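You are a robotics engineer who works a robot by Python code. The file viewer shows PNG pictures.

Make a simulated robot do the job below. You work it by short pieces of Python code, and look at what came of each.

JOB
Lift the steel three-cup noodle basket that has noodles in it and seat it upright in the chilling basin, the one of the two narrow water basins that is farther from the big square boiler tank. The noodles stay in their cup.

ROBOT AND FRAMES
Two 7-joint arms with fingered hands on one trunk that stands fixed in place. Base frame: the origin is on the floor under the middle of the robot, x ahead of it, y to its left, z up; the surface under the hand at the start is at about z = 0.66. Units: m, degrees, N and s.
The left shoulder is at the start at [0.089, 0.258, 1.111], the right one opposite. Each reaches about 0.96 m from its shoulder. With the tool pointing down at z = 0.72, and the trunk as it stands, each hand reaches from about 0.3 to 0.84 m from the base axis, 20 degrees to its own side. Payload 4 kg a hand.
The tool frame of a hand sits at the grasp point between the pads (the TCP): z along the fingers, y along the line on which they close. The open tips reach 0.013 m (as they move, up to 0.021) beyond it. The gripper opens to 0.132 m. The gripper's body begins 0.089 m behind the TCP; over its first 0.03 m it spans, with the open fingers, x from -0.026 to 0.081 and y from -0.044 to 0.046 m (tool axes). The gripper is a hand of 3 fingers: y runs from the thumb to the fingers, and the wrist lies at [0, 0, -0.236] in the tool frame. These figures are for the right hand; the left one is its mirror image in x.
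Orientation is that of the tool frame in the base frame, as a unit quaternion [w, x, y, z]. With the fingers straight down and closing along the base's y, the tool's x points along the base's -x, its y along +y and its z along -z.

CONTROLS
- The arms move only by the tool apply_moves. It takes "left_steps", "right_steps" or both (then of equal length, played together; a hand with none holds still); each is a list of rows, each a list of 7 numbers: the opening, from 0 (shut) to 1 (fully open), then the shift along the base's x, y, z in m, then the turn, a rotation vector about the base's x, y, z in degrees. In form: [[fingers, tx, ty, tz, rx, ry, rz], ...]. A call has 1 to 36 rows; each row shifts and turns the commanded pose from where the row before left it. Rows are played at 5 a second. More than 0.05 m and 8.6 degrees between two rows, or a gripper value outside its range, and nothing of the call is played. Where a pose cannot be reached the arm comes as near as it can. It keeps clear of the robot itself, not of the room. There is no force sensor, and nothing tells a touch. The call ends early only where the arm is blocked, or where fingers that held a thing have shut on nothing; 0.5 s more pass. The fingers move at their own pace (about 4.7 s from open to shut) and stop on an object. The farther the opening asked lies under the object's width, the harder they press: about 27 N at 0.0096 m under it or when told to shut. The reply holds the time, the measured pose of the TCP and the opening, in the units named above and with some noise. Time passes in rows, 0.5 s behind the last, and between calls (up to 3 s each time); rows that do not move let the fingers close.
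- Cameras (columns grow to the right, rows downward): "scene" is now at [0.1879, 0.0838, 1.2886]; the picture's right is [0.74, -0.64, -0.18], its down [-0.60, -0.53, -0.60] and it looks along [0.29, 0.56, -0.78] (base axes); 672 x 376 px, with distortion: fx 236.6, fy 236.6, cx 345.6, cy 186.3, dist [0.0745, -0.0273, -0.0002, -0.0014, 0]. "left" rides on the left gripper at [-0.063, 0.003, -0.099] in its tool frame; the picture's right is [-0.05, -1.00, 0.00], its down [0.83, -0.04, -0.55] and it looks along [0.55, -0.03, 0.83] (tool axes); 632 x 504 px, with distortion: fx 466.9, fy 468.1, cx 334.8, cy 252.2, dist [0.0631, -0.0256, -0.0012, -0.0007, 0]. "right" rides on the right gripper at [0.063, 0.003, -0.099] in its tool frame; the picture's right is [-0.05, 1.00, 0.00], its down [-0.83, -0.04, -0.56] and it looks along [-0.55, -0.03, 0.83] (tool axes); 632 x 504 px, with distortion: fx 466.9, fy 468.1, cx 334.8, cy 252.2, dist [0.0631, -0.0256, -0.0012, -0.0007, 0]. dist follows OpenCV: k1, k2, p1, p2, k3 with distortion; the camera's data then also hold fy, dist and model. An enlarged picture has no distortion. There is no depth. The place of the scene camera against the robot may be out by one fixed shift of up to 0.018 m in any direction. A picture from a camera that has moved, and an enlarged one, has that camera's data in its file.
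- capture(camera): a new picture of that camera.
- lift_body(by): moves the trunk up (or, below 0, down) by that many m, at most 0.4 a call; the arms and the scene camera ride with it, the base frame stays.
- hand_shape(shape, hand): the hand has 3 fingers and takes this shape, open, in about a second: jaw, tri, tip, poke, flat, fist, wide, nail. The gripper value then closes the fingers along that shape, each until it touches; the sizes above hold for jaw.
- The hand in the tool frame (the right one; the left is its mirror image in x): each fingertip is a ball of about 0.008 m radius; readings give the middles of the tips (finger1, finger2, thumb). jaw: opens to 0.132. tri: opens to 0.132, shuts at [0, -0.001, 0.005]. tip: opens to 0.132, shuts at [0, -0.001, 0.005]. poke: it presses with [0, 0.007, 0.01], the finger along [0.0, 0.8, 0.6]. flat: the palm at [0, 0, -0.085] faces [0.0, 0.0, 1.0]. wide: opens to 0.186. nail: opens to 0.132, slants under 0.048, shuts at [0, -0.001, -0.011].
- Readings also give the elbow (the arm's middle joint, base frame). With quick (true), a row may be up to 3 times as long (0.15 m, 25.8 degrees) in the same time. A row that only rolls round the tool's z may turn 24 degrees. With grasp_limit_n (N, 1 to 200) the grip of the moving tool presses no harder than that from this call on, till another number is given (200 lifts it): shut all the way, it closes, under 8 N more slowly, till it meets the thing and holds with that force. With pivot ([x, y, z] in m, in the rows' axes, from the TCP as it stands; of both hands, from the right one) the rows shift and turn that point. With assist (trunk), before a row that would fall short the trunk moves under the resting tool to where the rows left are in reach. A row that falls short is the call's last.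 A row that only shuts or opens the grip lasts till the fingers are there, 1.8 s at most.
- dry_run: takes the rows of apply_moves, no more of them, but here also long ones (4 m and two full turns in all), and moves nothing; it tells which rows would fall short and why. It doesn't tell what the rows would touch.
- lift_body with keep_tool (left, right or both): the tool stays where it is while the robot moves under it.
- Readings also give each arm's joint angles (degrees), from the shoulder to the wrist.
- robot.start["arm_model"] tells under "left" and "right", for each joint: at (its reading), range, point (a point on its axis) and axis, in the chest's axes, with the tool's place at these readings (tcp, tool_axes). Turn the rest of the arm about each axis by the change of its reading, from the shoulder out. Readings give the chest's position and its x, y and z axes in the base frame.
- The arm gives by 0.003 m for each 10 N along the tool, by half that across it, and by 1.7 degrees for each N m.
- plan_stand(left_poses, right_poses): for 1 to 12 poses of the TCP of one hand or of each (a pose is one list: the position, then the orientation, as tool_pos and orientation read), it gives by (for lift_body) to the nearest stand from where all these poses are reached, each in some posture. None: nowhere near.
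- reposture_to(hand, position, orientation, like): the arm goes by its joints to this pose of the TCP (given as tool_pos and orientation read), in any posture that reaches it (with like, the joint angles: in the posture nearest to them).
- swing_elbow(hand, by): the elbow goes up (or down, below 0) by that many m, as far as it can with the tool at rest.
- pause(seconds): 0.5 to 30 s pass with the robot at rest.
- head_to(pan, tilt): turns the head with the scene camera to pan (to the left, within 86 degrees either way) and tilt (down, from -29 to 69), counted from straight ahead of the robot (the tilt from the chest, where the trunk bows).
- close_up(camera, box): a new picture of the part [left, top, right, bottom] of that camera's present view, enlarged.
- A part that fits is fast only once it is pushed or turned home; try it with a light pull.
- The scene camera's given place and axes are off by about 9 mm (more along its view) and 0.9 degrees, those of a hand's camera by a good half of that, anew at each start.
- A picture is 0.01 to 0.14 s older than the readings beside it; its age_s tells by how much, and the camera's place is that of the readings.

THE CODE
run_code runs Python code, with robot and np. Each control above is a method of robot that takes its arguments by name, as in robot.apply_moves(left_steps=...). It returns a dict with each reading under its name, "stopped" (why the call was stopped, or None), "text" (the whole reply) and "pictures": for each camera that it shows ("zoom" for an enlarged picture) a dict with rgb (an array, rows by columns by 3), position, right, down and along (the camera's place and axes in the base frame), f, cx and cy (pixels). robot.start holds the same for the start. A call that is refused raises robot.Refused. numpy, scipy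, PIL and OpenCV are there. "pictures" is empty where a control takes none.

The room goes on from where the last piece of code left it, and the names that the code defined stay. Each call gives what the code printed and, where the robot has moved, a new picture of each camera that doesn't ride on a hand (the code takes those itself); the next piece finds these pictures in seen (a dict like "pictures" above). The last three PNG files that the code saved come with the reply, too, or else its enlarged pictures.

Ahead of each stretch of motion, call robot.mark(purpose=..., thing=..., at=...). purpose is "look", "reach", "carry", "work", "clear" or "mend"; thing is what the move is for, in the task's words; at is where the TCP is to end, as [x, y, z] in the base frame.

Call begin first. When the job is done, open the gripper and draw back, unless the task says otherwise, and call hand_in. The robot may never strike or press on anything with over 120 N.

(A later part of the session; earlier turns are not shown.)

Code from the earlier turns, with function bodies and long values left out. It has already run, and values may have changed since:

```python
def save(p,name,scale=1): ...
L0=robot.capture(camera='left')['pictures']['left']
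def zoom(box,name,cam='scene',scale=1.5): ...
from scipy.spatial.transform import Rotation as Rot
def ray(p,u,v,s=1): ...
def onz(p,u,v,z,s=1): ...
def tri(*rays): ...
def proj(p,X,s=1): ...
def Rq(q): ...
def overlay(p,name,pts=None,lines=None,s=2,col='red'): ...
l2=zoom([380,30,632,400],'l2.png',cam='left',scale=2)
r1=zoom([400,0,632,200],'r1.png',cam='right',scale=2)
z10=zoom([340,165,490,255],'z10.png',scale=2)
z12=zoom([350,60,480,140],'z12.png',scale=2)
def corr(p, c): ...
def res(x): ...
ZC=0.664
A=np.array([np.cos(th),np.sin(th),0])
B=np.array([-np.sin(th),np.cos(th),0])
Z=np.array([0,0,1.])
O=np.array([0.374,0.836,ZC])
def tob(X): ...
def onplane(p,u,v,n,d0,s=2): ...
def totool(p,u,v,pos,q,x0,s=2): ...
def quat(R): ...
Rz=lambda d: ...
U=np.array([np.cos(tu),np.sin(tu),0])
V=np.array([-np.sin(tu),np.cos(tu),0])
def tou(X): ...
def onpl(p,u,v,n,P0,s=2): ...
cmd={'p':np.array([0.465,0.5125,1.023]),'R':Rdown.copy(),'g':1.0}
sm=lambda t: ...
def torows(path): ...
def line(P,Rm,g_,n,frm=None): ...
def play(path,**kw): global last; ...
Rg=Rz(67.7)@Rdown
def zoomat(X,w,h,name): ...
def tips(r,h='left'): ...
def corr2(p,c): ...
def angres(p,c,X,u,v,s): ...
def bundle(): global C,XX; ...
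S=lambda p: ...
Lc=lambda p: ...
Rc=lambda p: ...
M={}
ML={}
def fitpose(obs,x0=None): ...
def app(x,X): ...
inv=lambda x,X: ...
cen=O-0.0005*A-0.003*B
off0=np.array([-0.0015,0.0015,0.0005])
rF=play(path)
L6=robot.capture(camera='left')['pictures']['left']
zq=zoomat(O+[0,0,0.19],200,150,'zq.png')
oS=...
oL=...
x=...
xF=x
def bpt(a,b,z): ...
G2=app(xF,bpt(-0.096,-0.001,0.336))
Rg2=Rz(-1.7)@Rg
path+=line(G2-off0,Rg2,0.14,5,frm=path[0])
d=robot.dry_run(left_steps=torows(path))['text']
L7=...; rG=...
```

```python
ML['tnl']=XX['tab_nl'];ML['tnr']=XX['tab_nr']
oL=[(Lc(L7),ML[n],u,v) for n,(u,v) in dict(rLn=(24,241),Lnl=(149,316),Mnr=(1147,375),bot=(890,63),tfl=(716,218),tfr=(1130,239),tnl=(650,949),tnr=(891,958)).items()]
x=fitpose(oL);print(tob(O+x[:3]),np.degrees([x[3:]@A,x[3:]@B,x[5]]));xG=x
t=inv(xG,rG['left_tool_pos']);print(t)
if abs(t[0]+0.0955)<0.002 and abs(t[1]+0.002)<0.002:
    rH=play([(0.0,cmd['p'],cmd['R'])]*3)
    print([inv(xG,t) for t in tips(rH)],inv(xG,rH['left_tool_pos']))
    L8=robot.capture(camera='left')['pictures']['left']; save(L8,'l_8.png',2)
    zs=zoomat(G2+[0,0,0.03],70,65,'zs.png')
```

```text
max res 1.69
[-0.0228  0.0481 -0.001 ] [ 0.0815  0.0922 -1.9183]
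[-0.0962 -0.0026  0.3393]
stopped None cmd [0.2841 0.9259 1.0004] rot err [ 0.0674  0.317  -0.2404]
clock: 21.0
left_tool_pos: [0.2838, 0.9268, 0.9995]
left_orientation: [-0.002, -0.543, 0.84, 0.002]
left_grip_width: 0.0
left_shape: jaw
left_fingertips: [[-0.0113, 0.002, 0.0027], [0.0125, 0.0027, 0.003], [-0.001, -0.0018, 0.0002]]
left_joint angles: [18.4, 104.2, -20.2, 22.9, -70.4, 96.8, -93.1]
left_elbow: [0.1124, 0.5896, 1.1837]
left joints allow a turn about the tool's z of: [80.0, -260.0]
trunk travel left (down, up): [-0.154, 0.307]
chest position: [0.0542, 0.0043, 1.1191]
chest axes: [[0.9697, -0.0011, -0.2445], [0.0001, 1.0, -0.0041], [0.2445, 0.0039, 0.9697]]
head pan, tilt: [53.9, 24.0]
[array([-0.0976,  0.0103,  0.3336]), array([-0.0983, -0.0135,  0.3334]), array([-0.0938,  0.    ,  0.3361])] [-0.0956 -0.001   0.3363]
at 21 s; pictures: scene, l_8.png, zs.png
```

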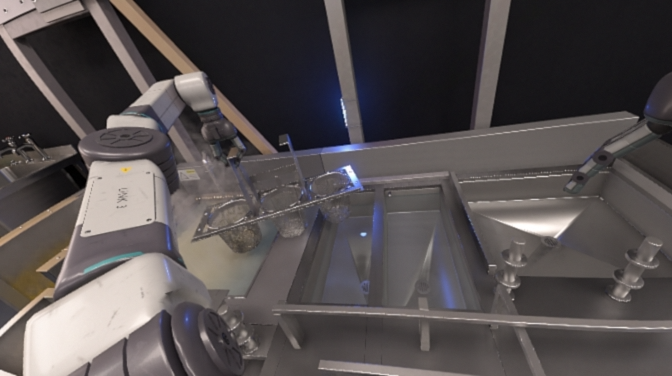

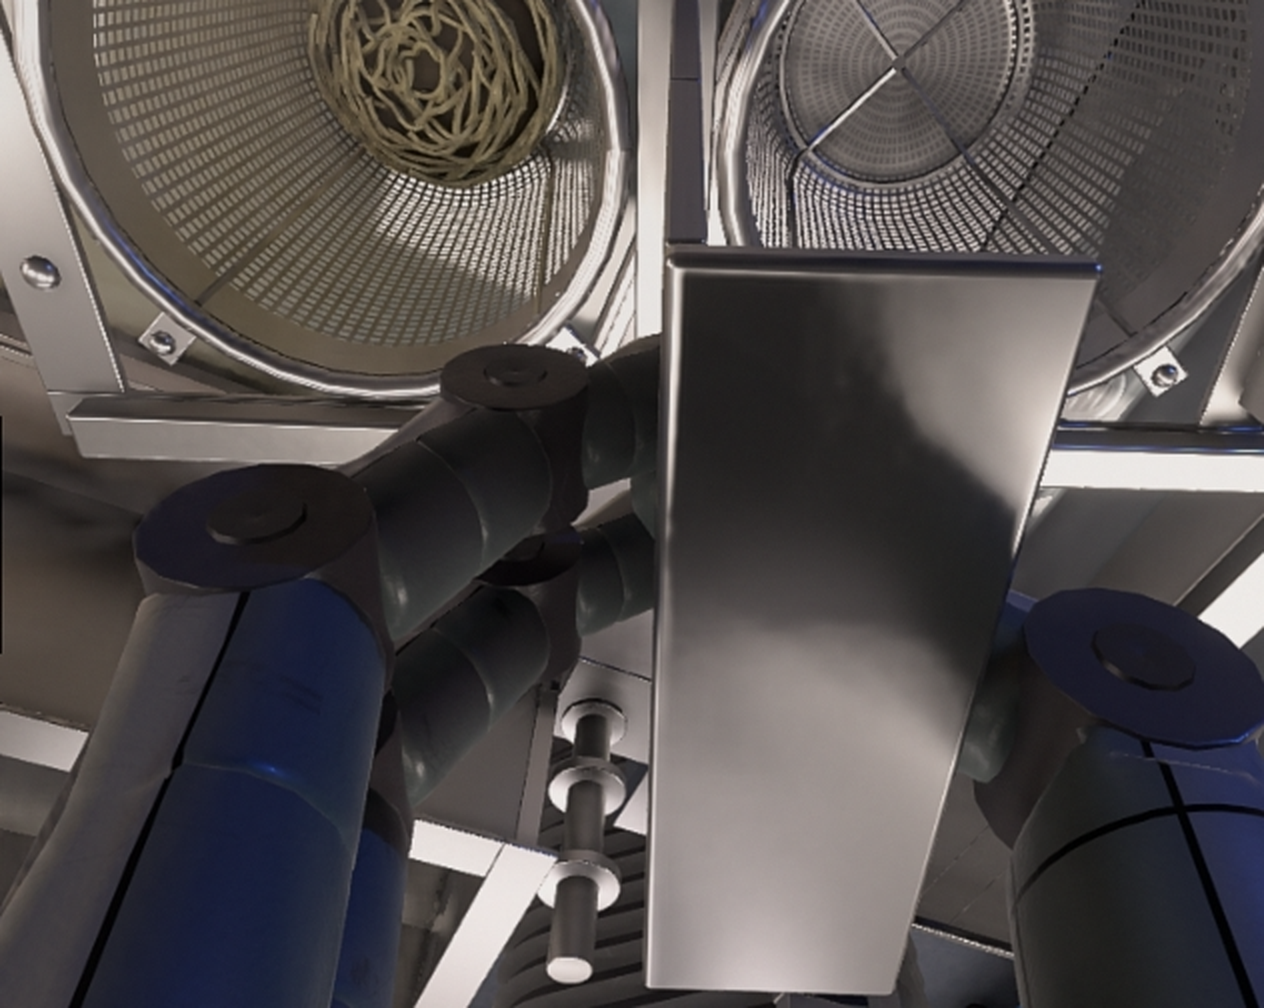

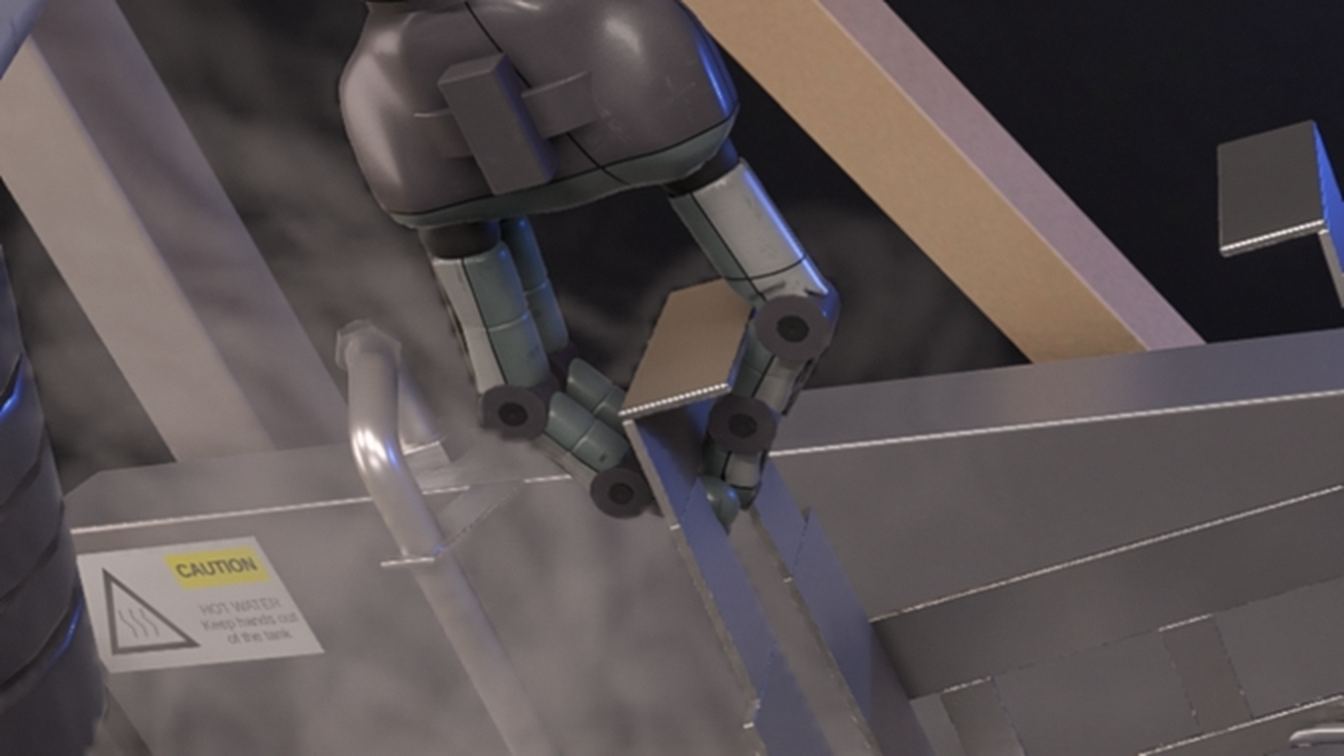

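```python
robot.mark(purpose='carry',thing='steel three-cup noodle basket',at=[0.629,0.451,0.846])
n=7;path=[(0.0,cmd['p']+Z*0.028*sm(i/n)-B*0.010*sm((i/n-0.3)/0.7),Rot.from_rotvec(-B*np.radians(2.0)*sm(i/n)).as_matrix()@cmd['R']) for i in range(1,n+1)]
d=robot.dry_run(left_steps=torows(path))['text'];print(d)
if d.startswith('every'):
    rI=play(path)
    L9=robot.capture(camera='left')['pictures']['left']; save(L9,'l_9.png',2)
    zt=zoomat(O+[0,0,0.19],200,150,'zt.png')
    zu=zoomat(G2+[0,0,0.05],70,65,'zu.png')
```

```text
every row is in reach
left fingertips at the last pose, as now bent (base frame): [[0.282, 0.928, 1.027], [0.271, 0.906, 1.027], [0.28, 0.916, 1.03]]
stopped None cmd [0.2803 0.9166 1.0284] rot err [-0.1185  0.4639  0.1676]
clock: 23.0
left_tool_pos: [0.2782, 0.9187, 1.0305]
left_orientation: [0.006, -0.546, 0.838, -0.013]
left_grip_width: 0.0
left_shape: jaw
left_fingertips: [[-0.0117, 0.0022, 0.0031], [0.0122, 0.0044, 0.0035], [-0.0001, 0.0004, 0.0004]]
left_joint angles: [25.0, 106.4, -22.8, 24.6, -71.3, 99.9, -92.3]
left_elbow: [0.1004, 0.5874, 1.1981]
left joints allow a turn about the tool's z of: [80.0, -260.0]
trunk travel left (down, up): [-0.154, 0.307]
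chest position: [0.0565, 0.0066, 1.1182]
chest axes: [[0.9695, -0.0015, -0.2449], [0.0, 1.0, -0.0061], [0.2449, 0.0059, 0.9695]]
head pan, tilt: [53.9, 24.0]
at 23 s; pictures: scene, l_9.png, zt.png, zu.png
```

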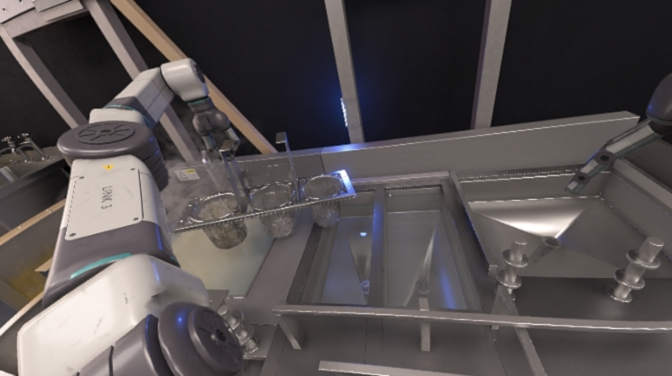

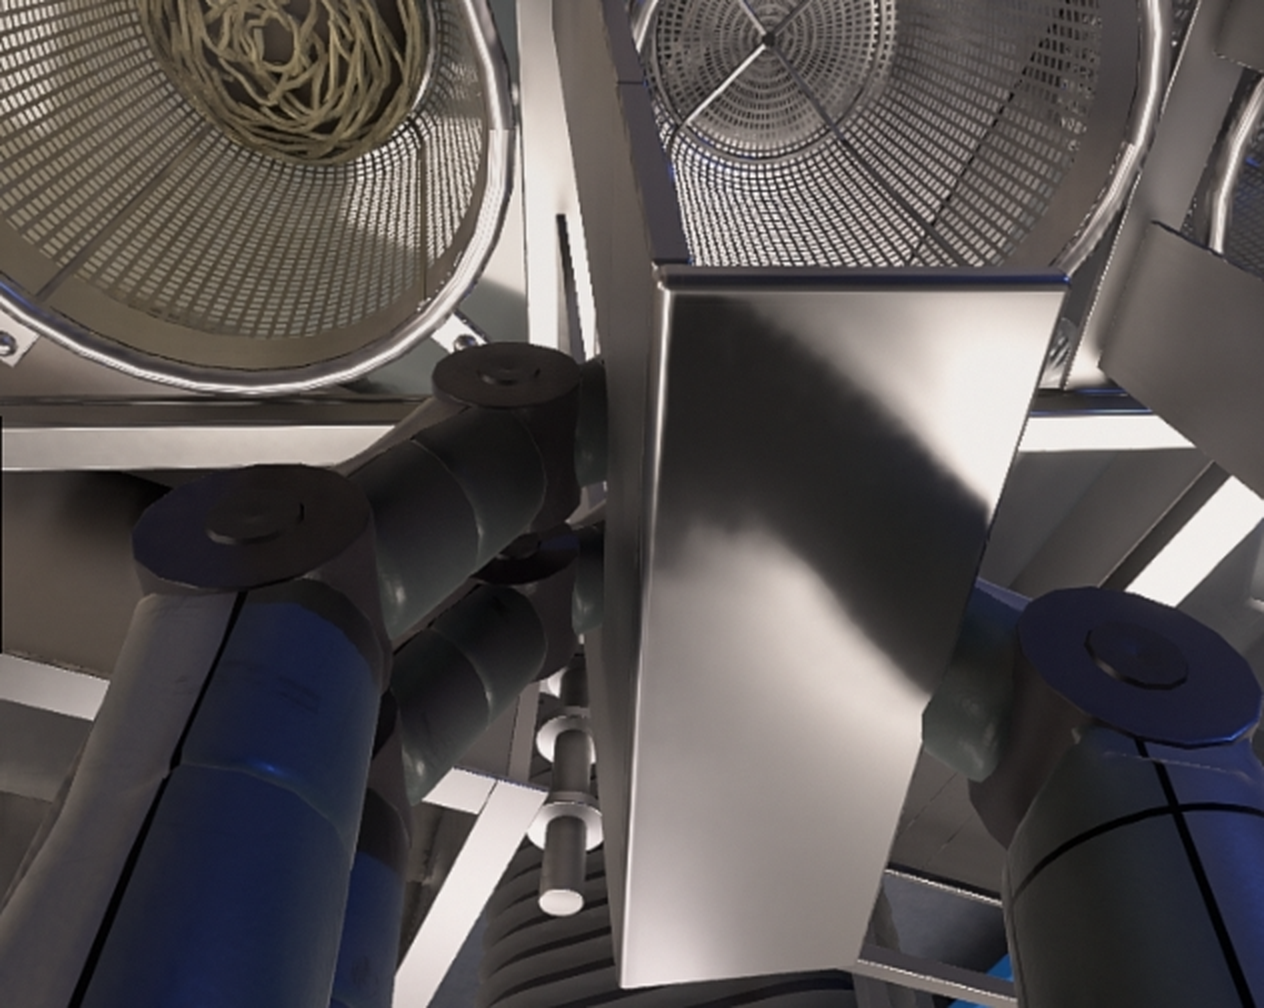

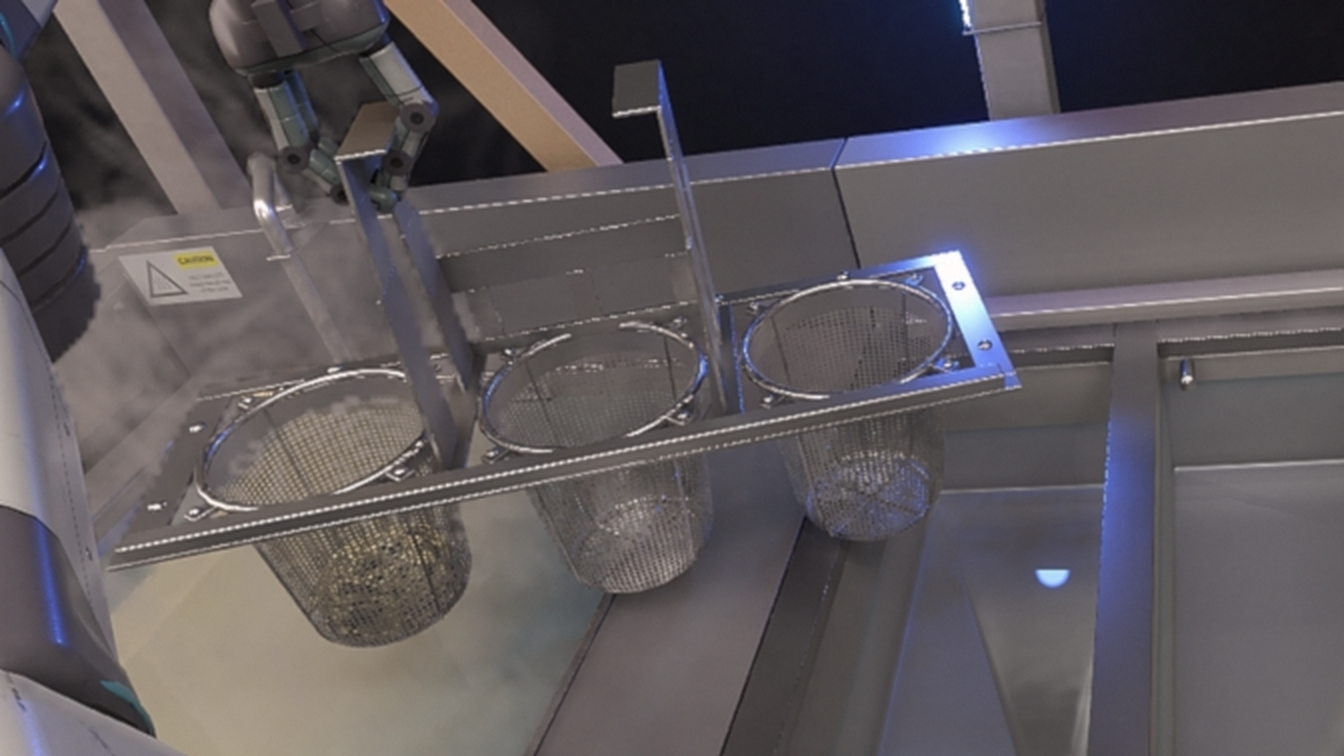

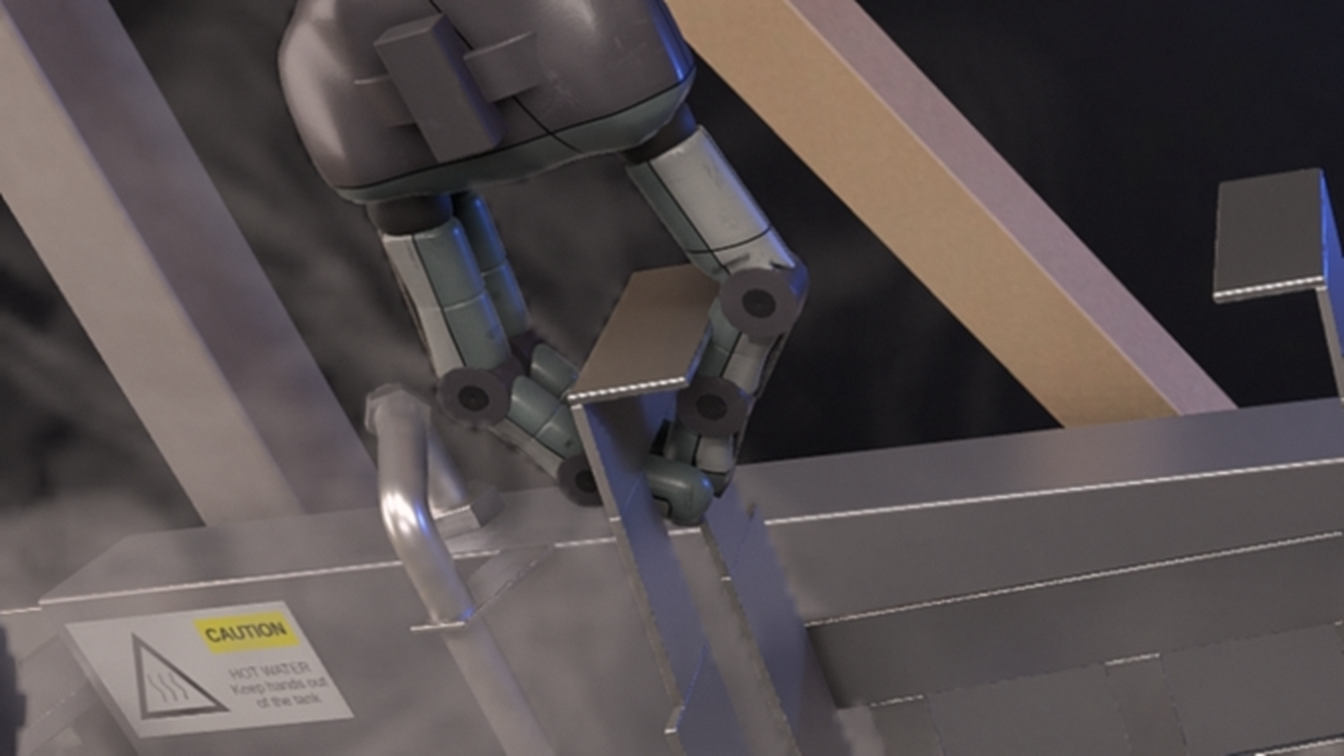

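```python
oS=[(S(zt),M[n],u,v) for n,(u,v) in dict(rLf=(197,428),rLn=(157,506),rRf=(958,286),rRn=(984,345),cLf=(202,390),cRf=(958,251),cRn=(1021,386),tLnl=(335,157),tLnr=(384,149),tRnl=(612,113),tRnr=(658,108),tRfr=(658,60),tRfl=(615,66),botR=(880,497)).items()]
oL=[(Lc(L9),ML[n],u,v) for n,(u,v) in dict(Lnl=(4,344),bot=(768,39),tfl=(663,290),tfr=(1064,289),tnl=(622,987),tnr=(856,967),st1=(630,83)).items()]
for o in (oS,oL,oS+oL):
    x=fitpose(o);print(tob(O+x[:3]),np.degrees([x[3:]@A,x[3:]@B,x[5]]))
xI=x
print([inv(xI,t) for t in tips(rI)],inv(xI,rI['left_tool_pos']))
for a in (-0.19,0,0.19): print([tou(app(xI,cen+(a+e)*A)) for e in (-0.048,0.048)])
```

```text
max res 2.59
[-0.0693  0.0439  0.0231] [ 1.1531  5.827  -1.7079]
max res 5.19
[-0.0688  0.0469  0.0224] [ 1.2547  5.9874 -1.4286]
max res 5.34
[-0.069   0.0466  0.0223] [ 1.2121  6.0202 -1.472 ]
[array([-0.0885,  0.0106,  0.3334]), array([-0.0907, -0.0133,  0.3332]), array([-0.0871, -0.0009,  0.3366])] [-0.0867 -0.001   0.337 ]
[array([-0.6298,  0.2057,  0.7113]), array([-0.541 ,  0.2406,  0.7013])]
[array([-0.454 ,  0.2747,  0.6914]), array([-0.3651,  0.3096,  0.6813])]
[array([-0.2781,  0.3438,  0.6714]), array([-0.1892,  0.3787,  0.6613])]
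at 23 s; pictures: none, as the robot has not moved
```

```python
path=line(cmd['p']+Z*0.06+A*0.025-B*0.03,cmd['R'],0.0,10)
d=robot.dry_run(left_steps=torows(path))['text'];print(d)
if d.startswith('every'):
    rJ=play(path)
    L10=robot.capture(camera='left')['pictures']['left']; save(L10,'l_10.png',2)
    zv=zoomat(O+[0,0,0.24],200,150,'zv.png')
    zw=zoomat(cmd['p']+[0,0,0.02],70,65,'zw.png')
```

```text
every row is in reach
left fingertips at the last pose, as now bent (base frame): [[0.292, 0.891, 1.088], [0.282, 0.87, 1.086], [0.29, 0.879, 1.091]]
stopped None cmd [0.2921 0.8794 1.0884] rot err [-0.377   0.0206  0.0703]
clock: 26.1
left_tool_pos: [0.2907, 0.8777, 1.0905]
left_orientation: [0.008, -0.545, 0.838, -0.017]
left_grip_width: 0.0
left_shape: jaw
left_fingertips: [[-0.0117, 0.0022, 0.0031], [0.0122, 0.0044, 0.0035], [-0.0001, 0.0004, 0.0004]]
left_joint angles: [35.4, 110.8, -22.8, 35.2, -76.4, 105.3, -84.5]
left_elbow: [0.0783, 0.5792, 1.2228]
left joints allow a turn about the tool's z of: [80.0, -260.0]
trunk travel left (down, up): [-0.154, 0.307]
chest position: [0.056, 0.0064, 1.12]
chest axes: [[0.9699, -0.0014, -0.2437], [0.0, 1.0, -0.0059], [0.2437, 0.0057, 0.9698]]
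head pan, tilt: [53.9, 24.0]
at 26 s; pictures: scene, l_10.png, zv.png, zw.png
```

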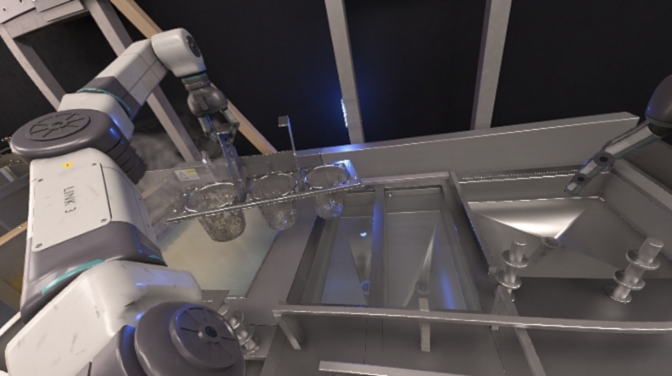

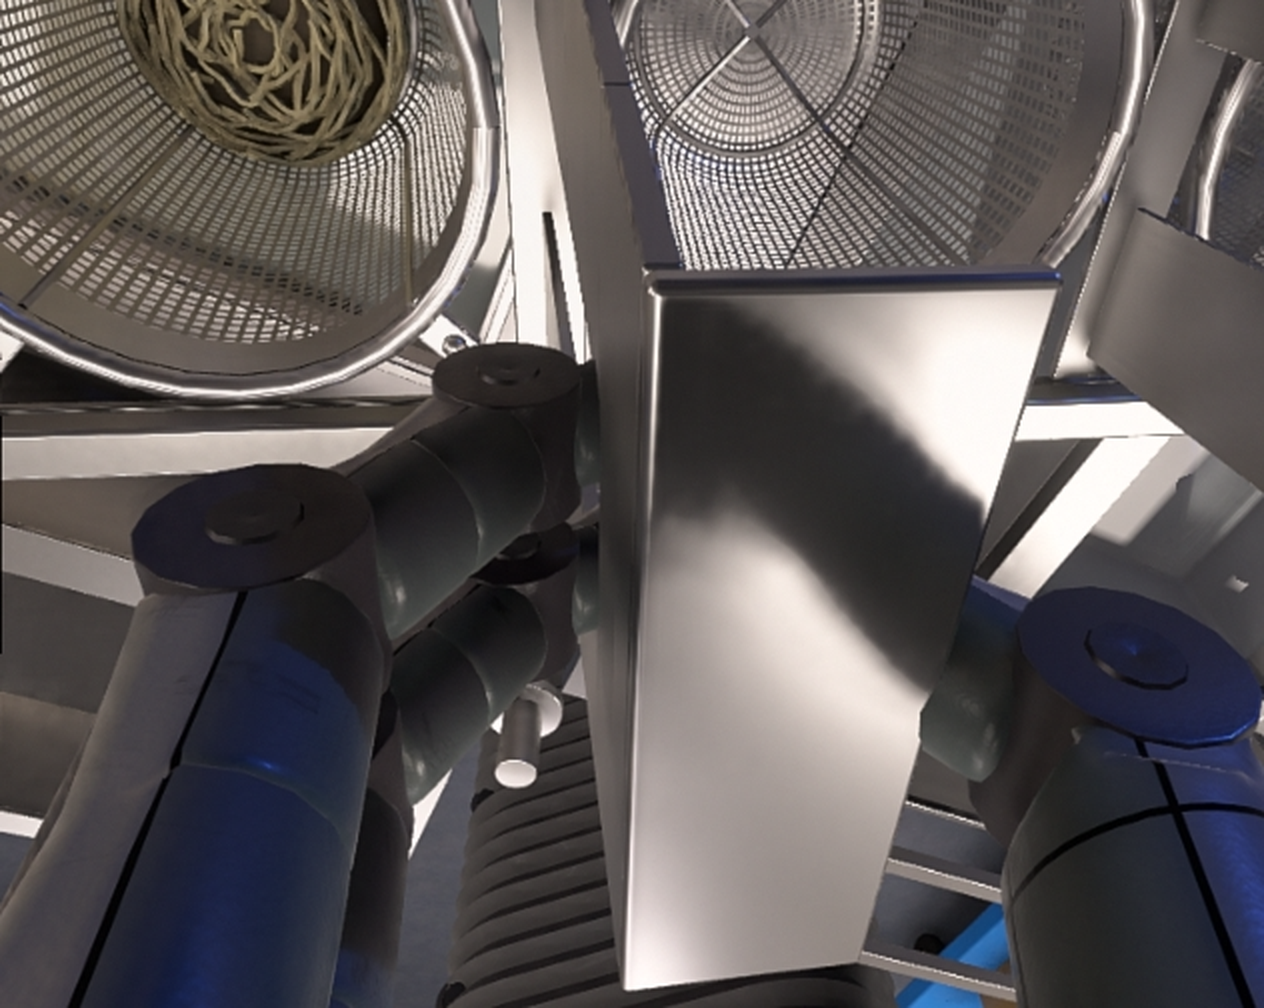

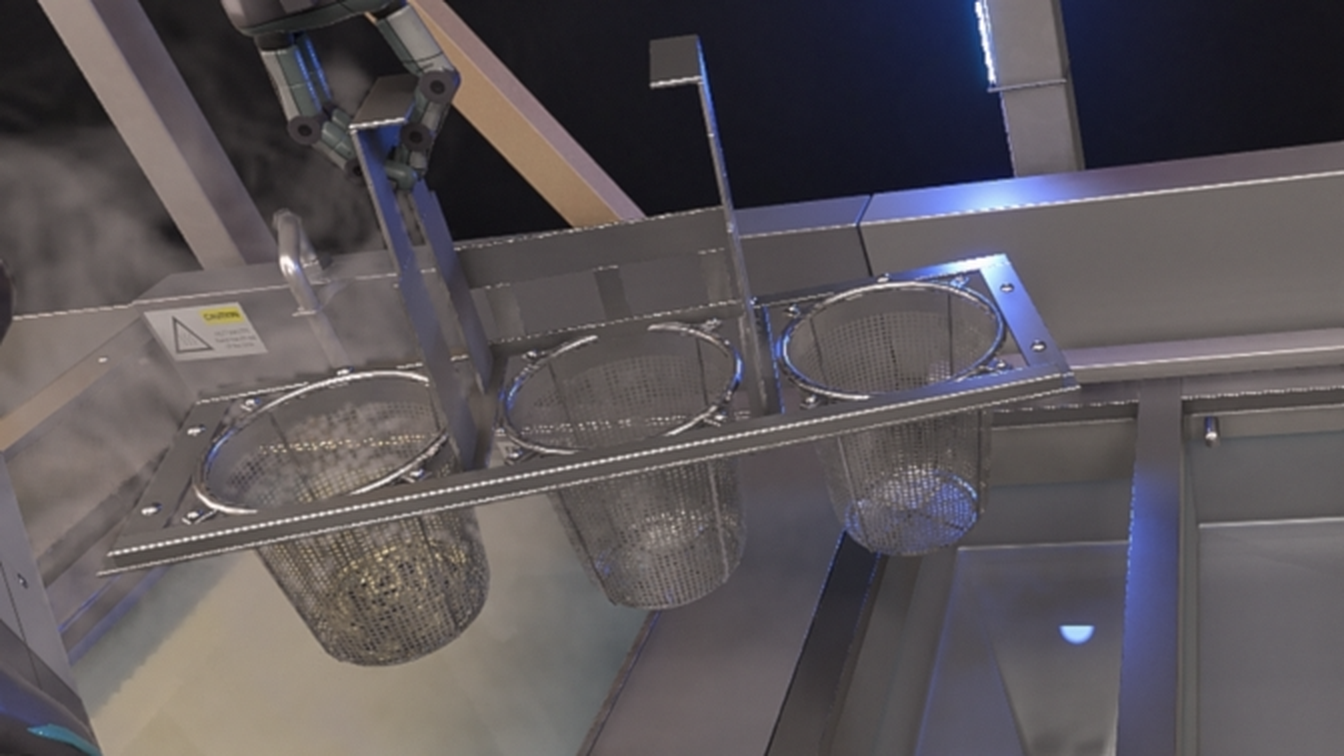

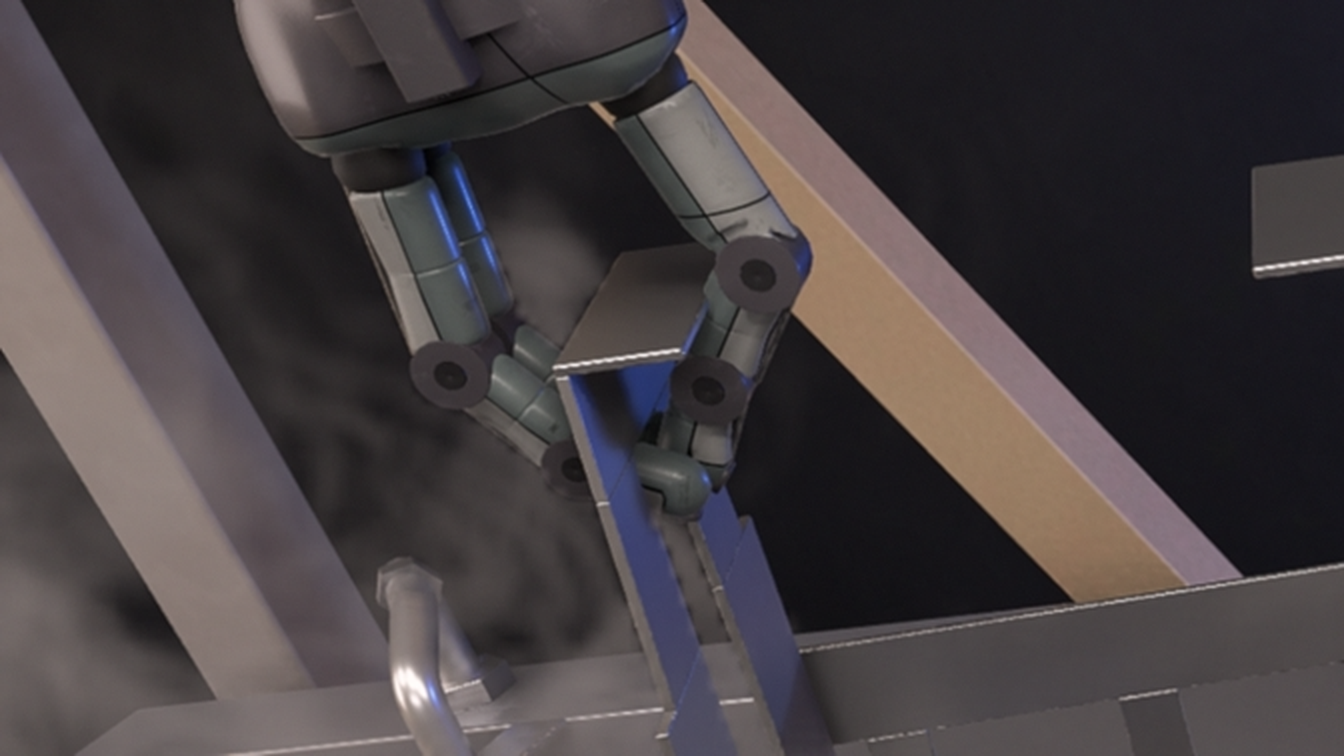

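```python
oS=[(S(zv),M[n],u,v) for n,(u,v) in dict(rLf=(195,431),rLn=(151,510),rRf=(1007,288),rRn=(1038,346),cLf=(199,394),cLn=(98,573),cRf=(1003,254),cRn=(1081,386),tLnl=(349,127),tLnr=(403,120),tRnl=(650,85),tRnr=(701,78),tRfr=(696,35),tRfl=(650,41),botR=(913,510)).items()]
oL=[(Lc(L10),ML[n],u,v) for n,(u,v) in dict(bot=(751,34),tfl=(655,293),tfr=(1058,287),tnl=(625,990),tnr=(858,963),st1=(616,85)).items()]+[(Lc(L10),XX['rivLc'],455,346)]
for o in (oS,oL,oS+oL):
    x=fitpose(o);print(tob(O+x[:3]),np.degrees([x[3:]@A,x[3:]@B,x[5]]))
xJ=x
print(inv(xJ,rJ['left_tool_pos']))
RJ=Rot.from_rotvec(xJ[3:]).as_matrix();aa=RJ@A;print('heading',np.degrees(np.arctan2(aa[1],aa[0])))
b2_nl=XX['b2nl'].copy();b2_nl[2]=ZC
b2_fl=onz(S(z12),252,304,ZC,2); b2_fr=onz(S(z12),816,241,ZC,2)
print(tou(b2_fl),tou(b2_fr),tou(onz(S(zv),1184,401,ZC,2)),tou(onz(Lc(l2),166,567,ZC,2)),tou(onz(S(z10),1018,325,ZC,2)),tou(onz(S(z10),273,345,ZC,2)))
def upt(u,v,z): P=b2_nl+u*U+v*V;P[2]=z;return P
dyaw=44.85-np.degrees(np.arctan2(aa[1],aa[0]));print(dyaw)
tcp=np.array(rJ['left_tool_pos'])
frame=np.array([bpt(a,b,0.155) for a,b in [(-.301,-.104),(-.301,.100),(.299,.100),(.299,-.104)]])
bots=np.array([cen+a*A+0.057*(np.cos(t)*A+np.sin(t)*B) for a in (-0.19,0.19) for t in np.linspace(0,2*np.pi,12)])
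relF=app(xJ,frame)-tcp;relB=app(xJ,bots)-tcp
farmid=Rz(dyaw)@relF[2:].mean(0)
T=upt(0.1245,0.582,0)-farmid;T[2]=1.075;print(T,tou(T))
n=26;path=[]
for i in range(1,n+1):
    t=i/n;s=t**3*(10-15*t+6*t*t);P=cmd['p']+(T-cmd['p'])*s;P[2]=cmd['p'][2]+(T[2]-cmd['p'][2])*sm((t-0.5)/0.5)
    path.append((0.0,P,Rz(dyaw*s)@cmd['R']))
    if i%3==2:
        f=np.array([tou(P+Rz(dyaw*s)@q) for q in relF]);b=np.array([tou(P+Rz(dyaw*s)@q) for q in relB]);print(i,f.min(0),f.max(0),b.min(0),b.max(0))
print(robot.dry_run(left_steps=torows(path))['text'])
```

```text
max res 1.01
[-0.0482  0.0165  0.0822] [ 1.7636  6.6363 -0.7158]
max res 4.53
[-0.0481  0.0165  0.0819] [ 1.4961  6.6859 -0.8424]
max res 4.6
[-0.0481  0.0165  0.0819] [ 1.4976  6.6977 -0.7981]
[-0.0846 -0.0015  0.3372]
heading -23.01363532334803
[-0.0012  0.5579  0.664 ] [0.2468 0.5571 0.664 ] [-0.0003  0.5523  0.664 ] [-0.2502 -0.0016  0.664 ] [ 0.2483 -0.018   0.664 ] [-0.0007 -0.019   0.664 ]
67.86363532334803
[0.6563 0.472  1.075 ] [0.1287 0.2223 1.075 ]
2 [-0.6734  0.0708  0.8601] [-0.0453  0.4867  0.9353] [-0.6075  0.1475  0.7149] [-0.1466  0.4036  0.7727]
5 [-0.6472  0.0593  0.8601] [-0.0223  0.5016  0.9353] [-0.5778  0.1388  0.7149] [-0.1256  0.4142  0.7727]
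8 [-0.5774  0.0333  0.8601] [0.0304 0.5353 0.9353] [-0.5011  0.1152  0.7149] [-0.0765  0.4384  0.7727]
11 [-0.4612  0.0023  0.8601] [0.0969 0.575  0.9353] [-0.3831  0.0845  0.7149] [-0.0113  0.4704  0.7727]
14 [-0.3124 -0.0194  0.8599] [0.155  0.601  0.9351] [-0.237   0.0566  0.7146] [0.0585 0.4984 0.7725]
17 [-0.1619 -0.0251  0.8571] [0.1942 0.6043 0.9323] [-0.0985  0.035   0.7119] [0.1154 0.5097 0.7697]
20 [-0.0464 -0.0203  0.8526] [0.2158 0.5935 0.9279] [0.0043 0.0259 0.7074] [0.1541 0.5135 0.7653]
23 [ 0.012  -0.0153  0.8485] [0.2249 0.5842 0.9238] [0.0558 0.0236 0.7033] [0.1744 0.5122 0.7611]
26 [ 0.0225 -0.0142  0.8467] [0.2265 0.5823 0.9219] [0.0652 0.0234 0.7015] [0.178  0.5118 0.7593]
every row is in reach
left fingertips at the last pose, as now bent (base frame): [[0.644, 0.478, 1.074], [0.66, 0.46, 1.073], [0.654, 0.472, 1.077]]
at 26 s; pictures: scene
```

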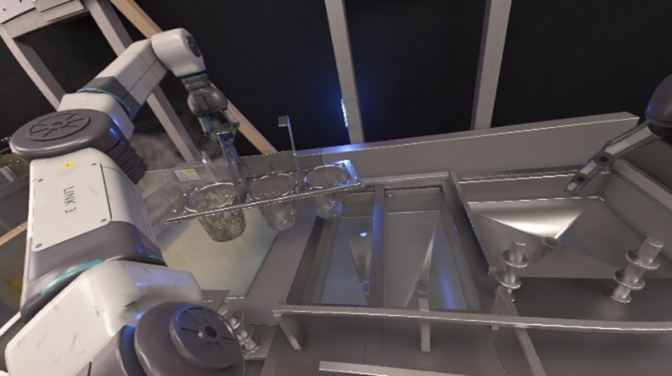

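```python
T=T-0.004*V
n=26;path=[]
for i in range(1,n+1):
    t=i/n;s=t**3*(10-15*t+6*t*t);P=cmd['p']+(T-cmd['p'])*s;P[2]=cmd['p'][2]+(T[2]-cmd['p'][2])*sm((t-0.5)/0.5)
    path.append((0.0,P,Rz(dyaw*s)@cmd['R']))
robot.mark(purpose='carry',thing='steel three-cup noodle basket',at=[float(x) for x in upt(0.125,0.193,0.847)])
rK=play(path)
L11=robot.capture(camera='left')['pictures']['left']; save(L11,'l_11.png',2)
zx=zoomat(upt(0.125,0.2,0.88),200,190,'zx.png')
```

```text
stopped None cmd [0.6534 0.4691 1.075 ] rot err [-0.2671  0.0322  0.0825]
clock: 32.5
left_tool_pos: [0.6513, 0.4692, 1.0781]
left_orientation: [-0.014, 0.92, -0.391, 0.007]
left_grip_width: 0.0
left_shape: jaw
left_fingertips: [[-0.0117, 0.0022, 0.0031], [0.0122, 0.0044, 0.0035], [-0.0001, 0.0004, 0.0004]]
left_joint angles: [-21.6, 137.3, 22.8, 62.7, -48.5, 87.6, 40.7]
left_elbow: [0.263, 0.4794, 1.3018]
left joints allow a turn about the tool's z of: [210.0, -130.0]
trunk travel left (down, up): [-0.154, 0.307]
chest position: [0.0598, 0.0043, 1.1192]
chest axes: [[0.9692, -0.0009, -0.2462], [0.0, 1.0, -0.0036], [0.2462, 0.0035, 0.9692]]
head pan, tilt: [53.9, 24.0]
at 32 s; pictures: scene, l_11.png, zx.png
```

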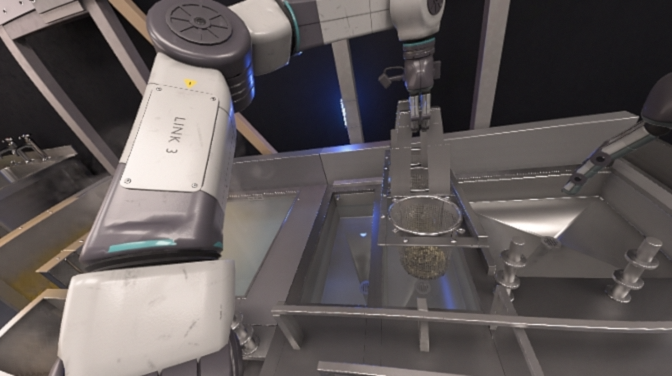

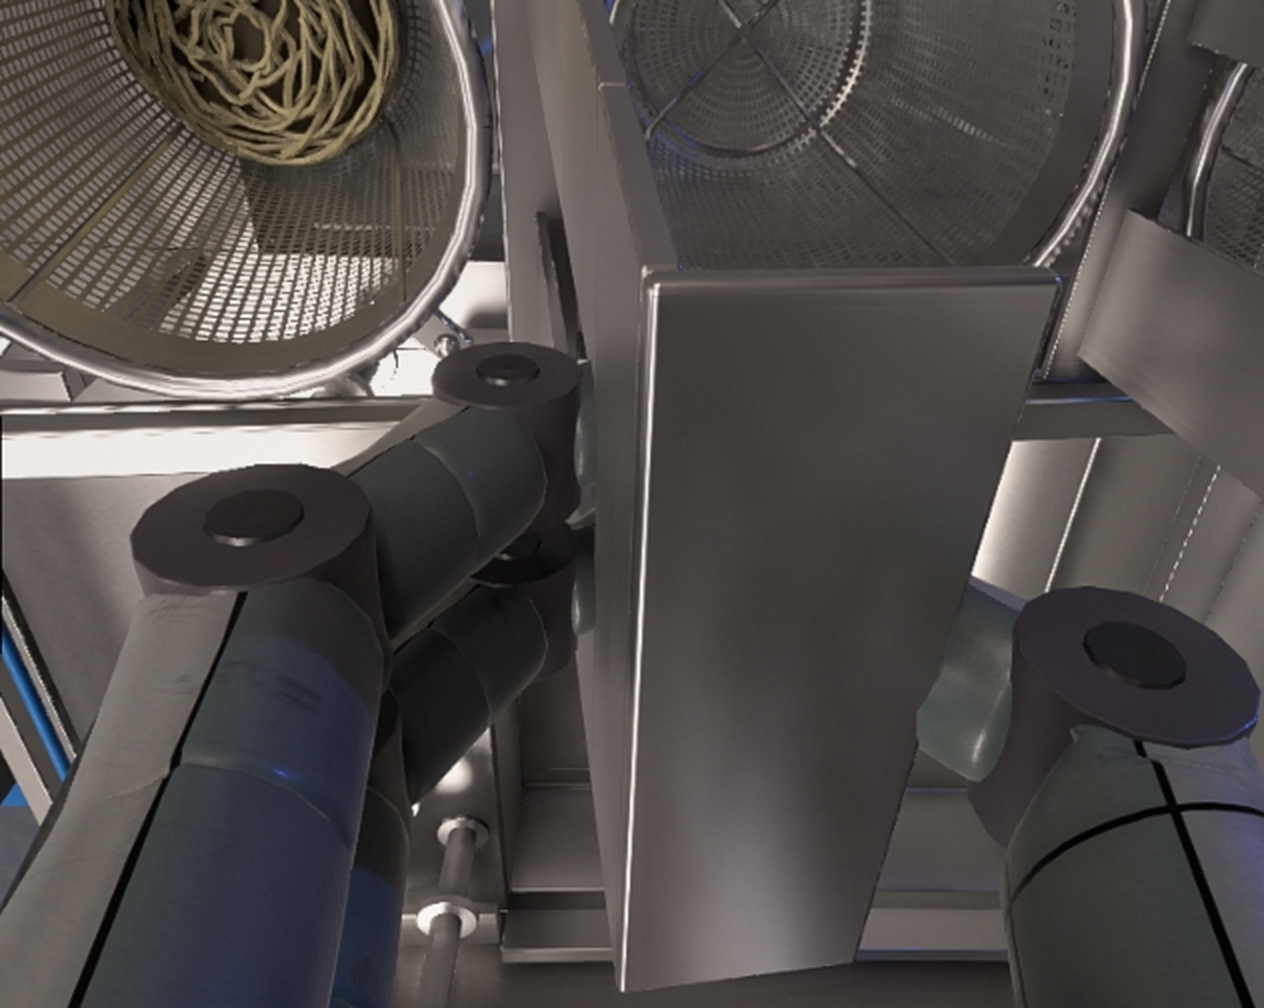

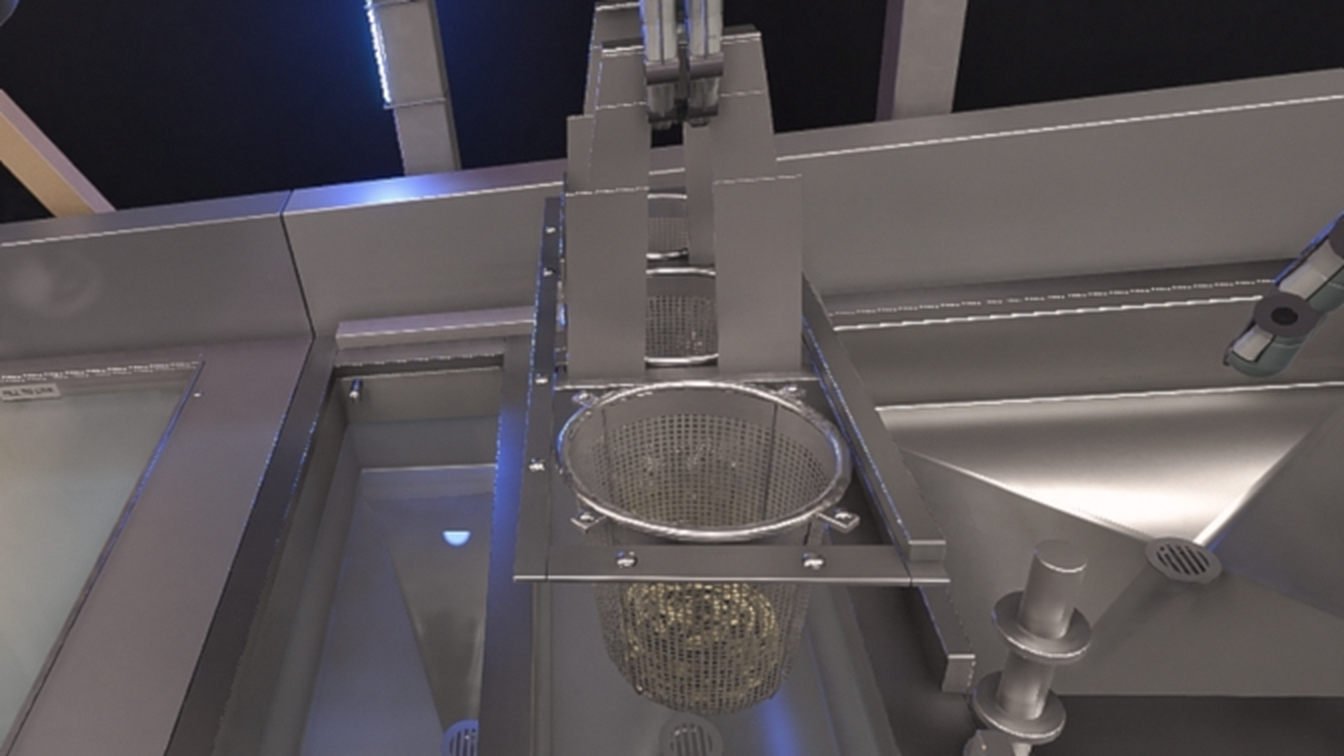

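```python
x0=np.r_[upt(0.125,0.27,0.73)-O,(Rot.from_euler('z',dyaw,degrees=True)*Rot.from_rotvec(xJ[3:])).as_rotvec()]
oS=[(S(zx),M[n],u,v) for n,(u,v) in dict(rLf=(627,560),rLn=(813,562),cLf=(514,578),cLn=(949,580),cRf=(546,199)).items()]+[(S(zx),XX['tab_fl'],602,46),(S(zx),XX['tab_nl'],760,33)]
oL=[(Lc(L11),ML[n],u,v) for n,(u,v) in dict(bot=(744,33),tfl=(652,290),tfr=(1057,286),tnl=(622,992),tnr=(855,961),st1=(613,86)).items()]+[(Lc(L11),XX['rivLc'],448,346)]
def report(x):
    R=Rot.from_rotvec(x[3:]).as_matrix();aa=R@A;bb=R@B
    print('heading',np.degrees(np.arctan2(aa[1],aa[0])).round(2),'droop',np.degrees(-np.arcsin(aa[2])).round(2),'roll',np.degrees(np.arcsin(bb[2])).round(2))
    print(np.array([tou(q) for q in app(x,frame)]));b=np.array([tou(q) for q in app(x,bots)]);print(b.min(0),b.max(0))
for o in (oS,oL,oS+oL):
    x=fitpose(o,x0);report(x)
xK=x
print('far edge',tou(onz(S(zx),503,352,ZC,2)),tou(onz(S(zx),338,366,ZC,2)))
X,e=tri(ray(S(z10),590,180,2),ray(Rc(r1),1128,15,2));print('drain2',tou(X),e)
X,e=tri(ray(S(z10),160,213,2),ray(Lc(L0),414,-12,1.5));print('drain1',tou(X),e)
print('peg check',proj(S(zx),XX['peg1'],2),'seen 1060,556',proj(S(zx),XX['sdrain'],2),'seen 1184,559',zx['f'])
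```

```text
max res 1.21
heading 44.49 droop 7.62 roll 1.59
[[ 0.2236 -0.0267  0.9242]
 [ 0.0196 -0.0247  0.9299]
 [ 0.0234  0.57    0.8503]
 [ 0.2273  0.568   0.8447]]
[0.0624 0.009  0.7008] [0.1775 0.4964 0.7665]
max res 3.24
heading 44.66 droop 7.4 roll 1.52
[[ 0.2252 -0.0222  0.9217]
 [ 0.0213 -0.0208  0.9271]
 [ 0.0233  0.5742  0.8498]
 [ 0.2273  0.5728  0.8444]]
[0.064  0.0138 0.7002] [0.1781 0.5015 0.764 ]
max res 2.98
heading 44.56 droop 7.41 roll 1.56
[[ 0.2247 -0.0225  0.9217]
 [ 0.0208 -0.0207  0.9272]
 [ 0.0238  0.5743  0.8498]
 [ 0.2277  0.5725  0.8443]]
[0.0635 0.0137 0.7001] [0.1782 0.5014 0.764 ]
far edge [-0.0435  0.5601  0.664 ] [-0.2451  0.5556  0.664 ]
drain2 [0.1243 0.1689 0.4944] [0.000929576204046079, 0.0009295762040460116]
drain1 [-0.0825  0.1629  0.4904] [0.002468053447416494, 0.0024680534474166016]
peg check [[1061.2247  553.9869]] seen 1060,556 [[1184.7217  559.4382]] seen 1184,559 476.1
at 32 s; pictures: none, as the robot has not moved
```

```python
path=line(cmd['p']+0.007*V-0.158*Z,Rz(0.3)@cmd['R'],0.0,14)
rL=play(path)
L12=robot.capture(camera='left')['pictures']['left']; save(L12,'l_12.png',2)
zy=zoomat(upt(0.125,0.2,0.76),150,165,'zy.png')
zz=zoomat(upt(0.125,0.55,0.68),85,45,'zz.png')
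```

```text
stopped None cmd [0.6584 0.4741 0.917 ] rot err [-0.2671  0.0315 -0.2175]
clock: 35.5
left_tool_pos: [0.6579, 0.475, 0.9199]
left_orientation: [-0.014, 0.92, -0.391, 0.007]
left_grip_width: 0.0
left_shape: jaw
left_fingertips: [[-0.0117, 0.0022, 0.0031], [0.0122, 0.0044, 0.0035], [-0.0001, 0.0004, 0.0004]]
left_joint angles: [-31.6, 133.5, 19.8, 70.5, -50.6, 70.3, 43.0]
left_elbow: [0.2834, 0.4987, 1.2599]
left joints allow a turn about the tool's z of: [220.0, -140.0]
trunk travel left (down, up): [-0.154, 0.307]
chest position: [0.0597, 0.0043, 1.1192]
chest axes: [[0.9693, -0.0009, -0.246], [0.0, 1.0, -0.0036], [0.246, 0.0035, 0.9693]]
head pan, tilt: [53.9, 24.0]
at 36 s; pictures: scene, l_12.png, zy.png, zz.png
```

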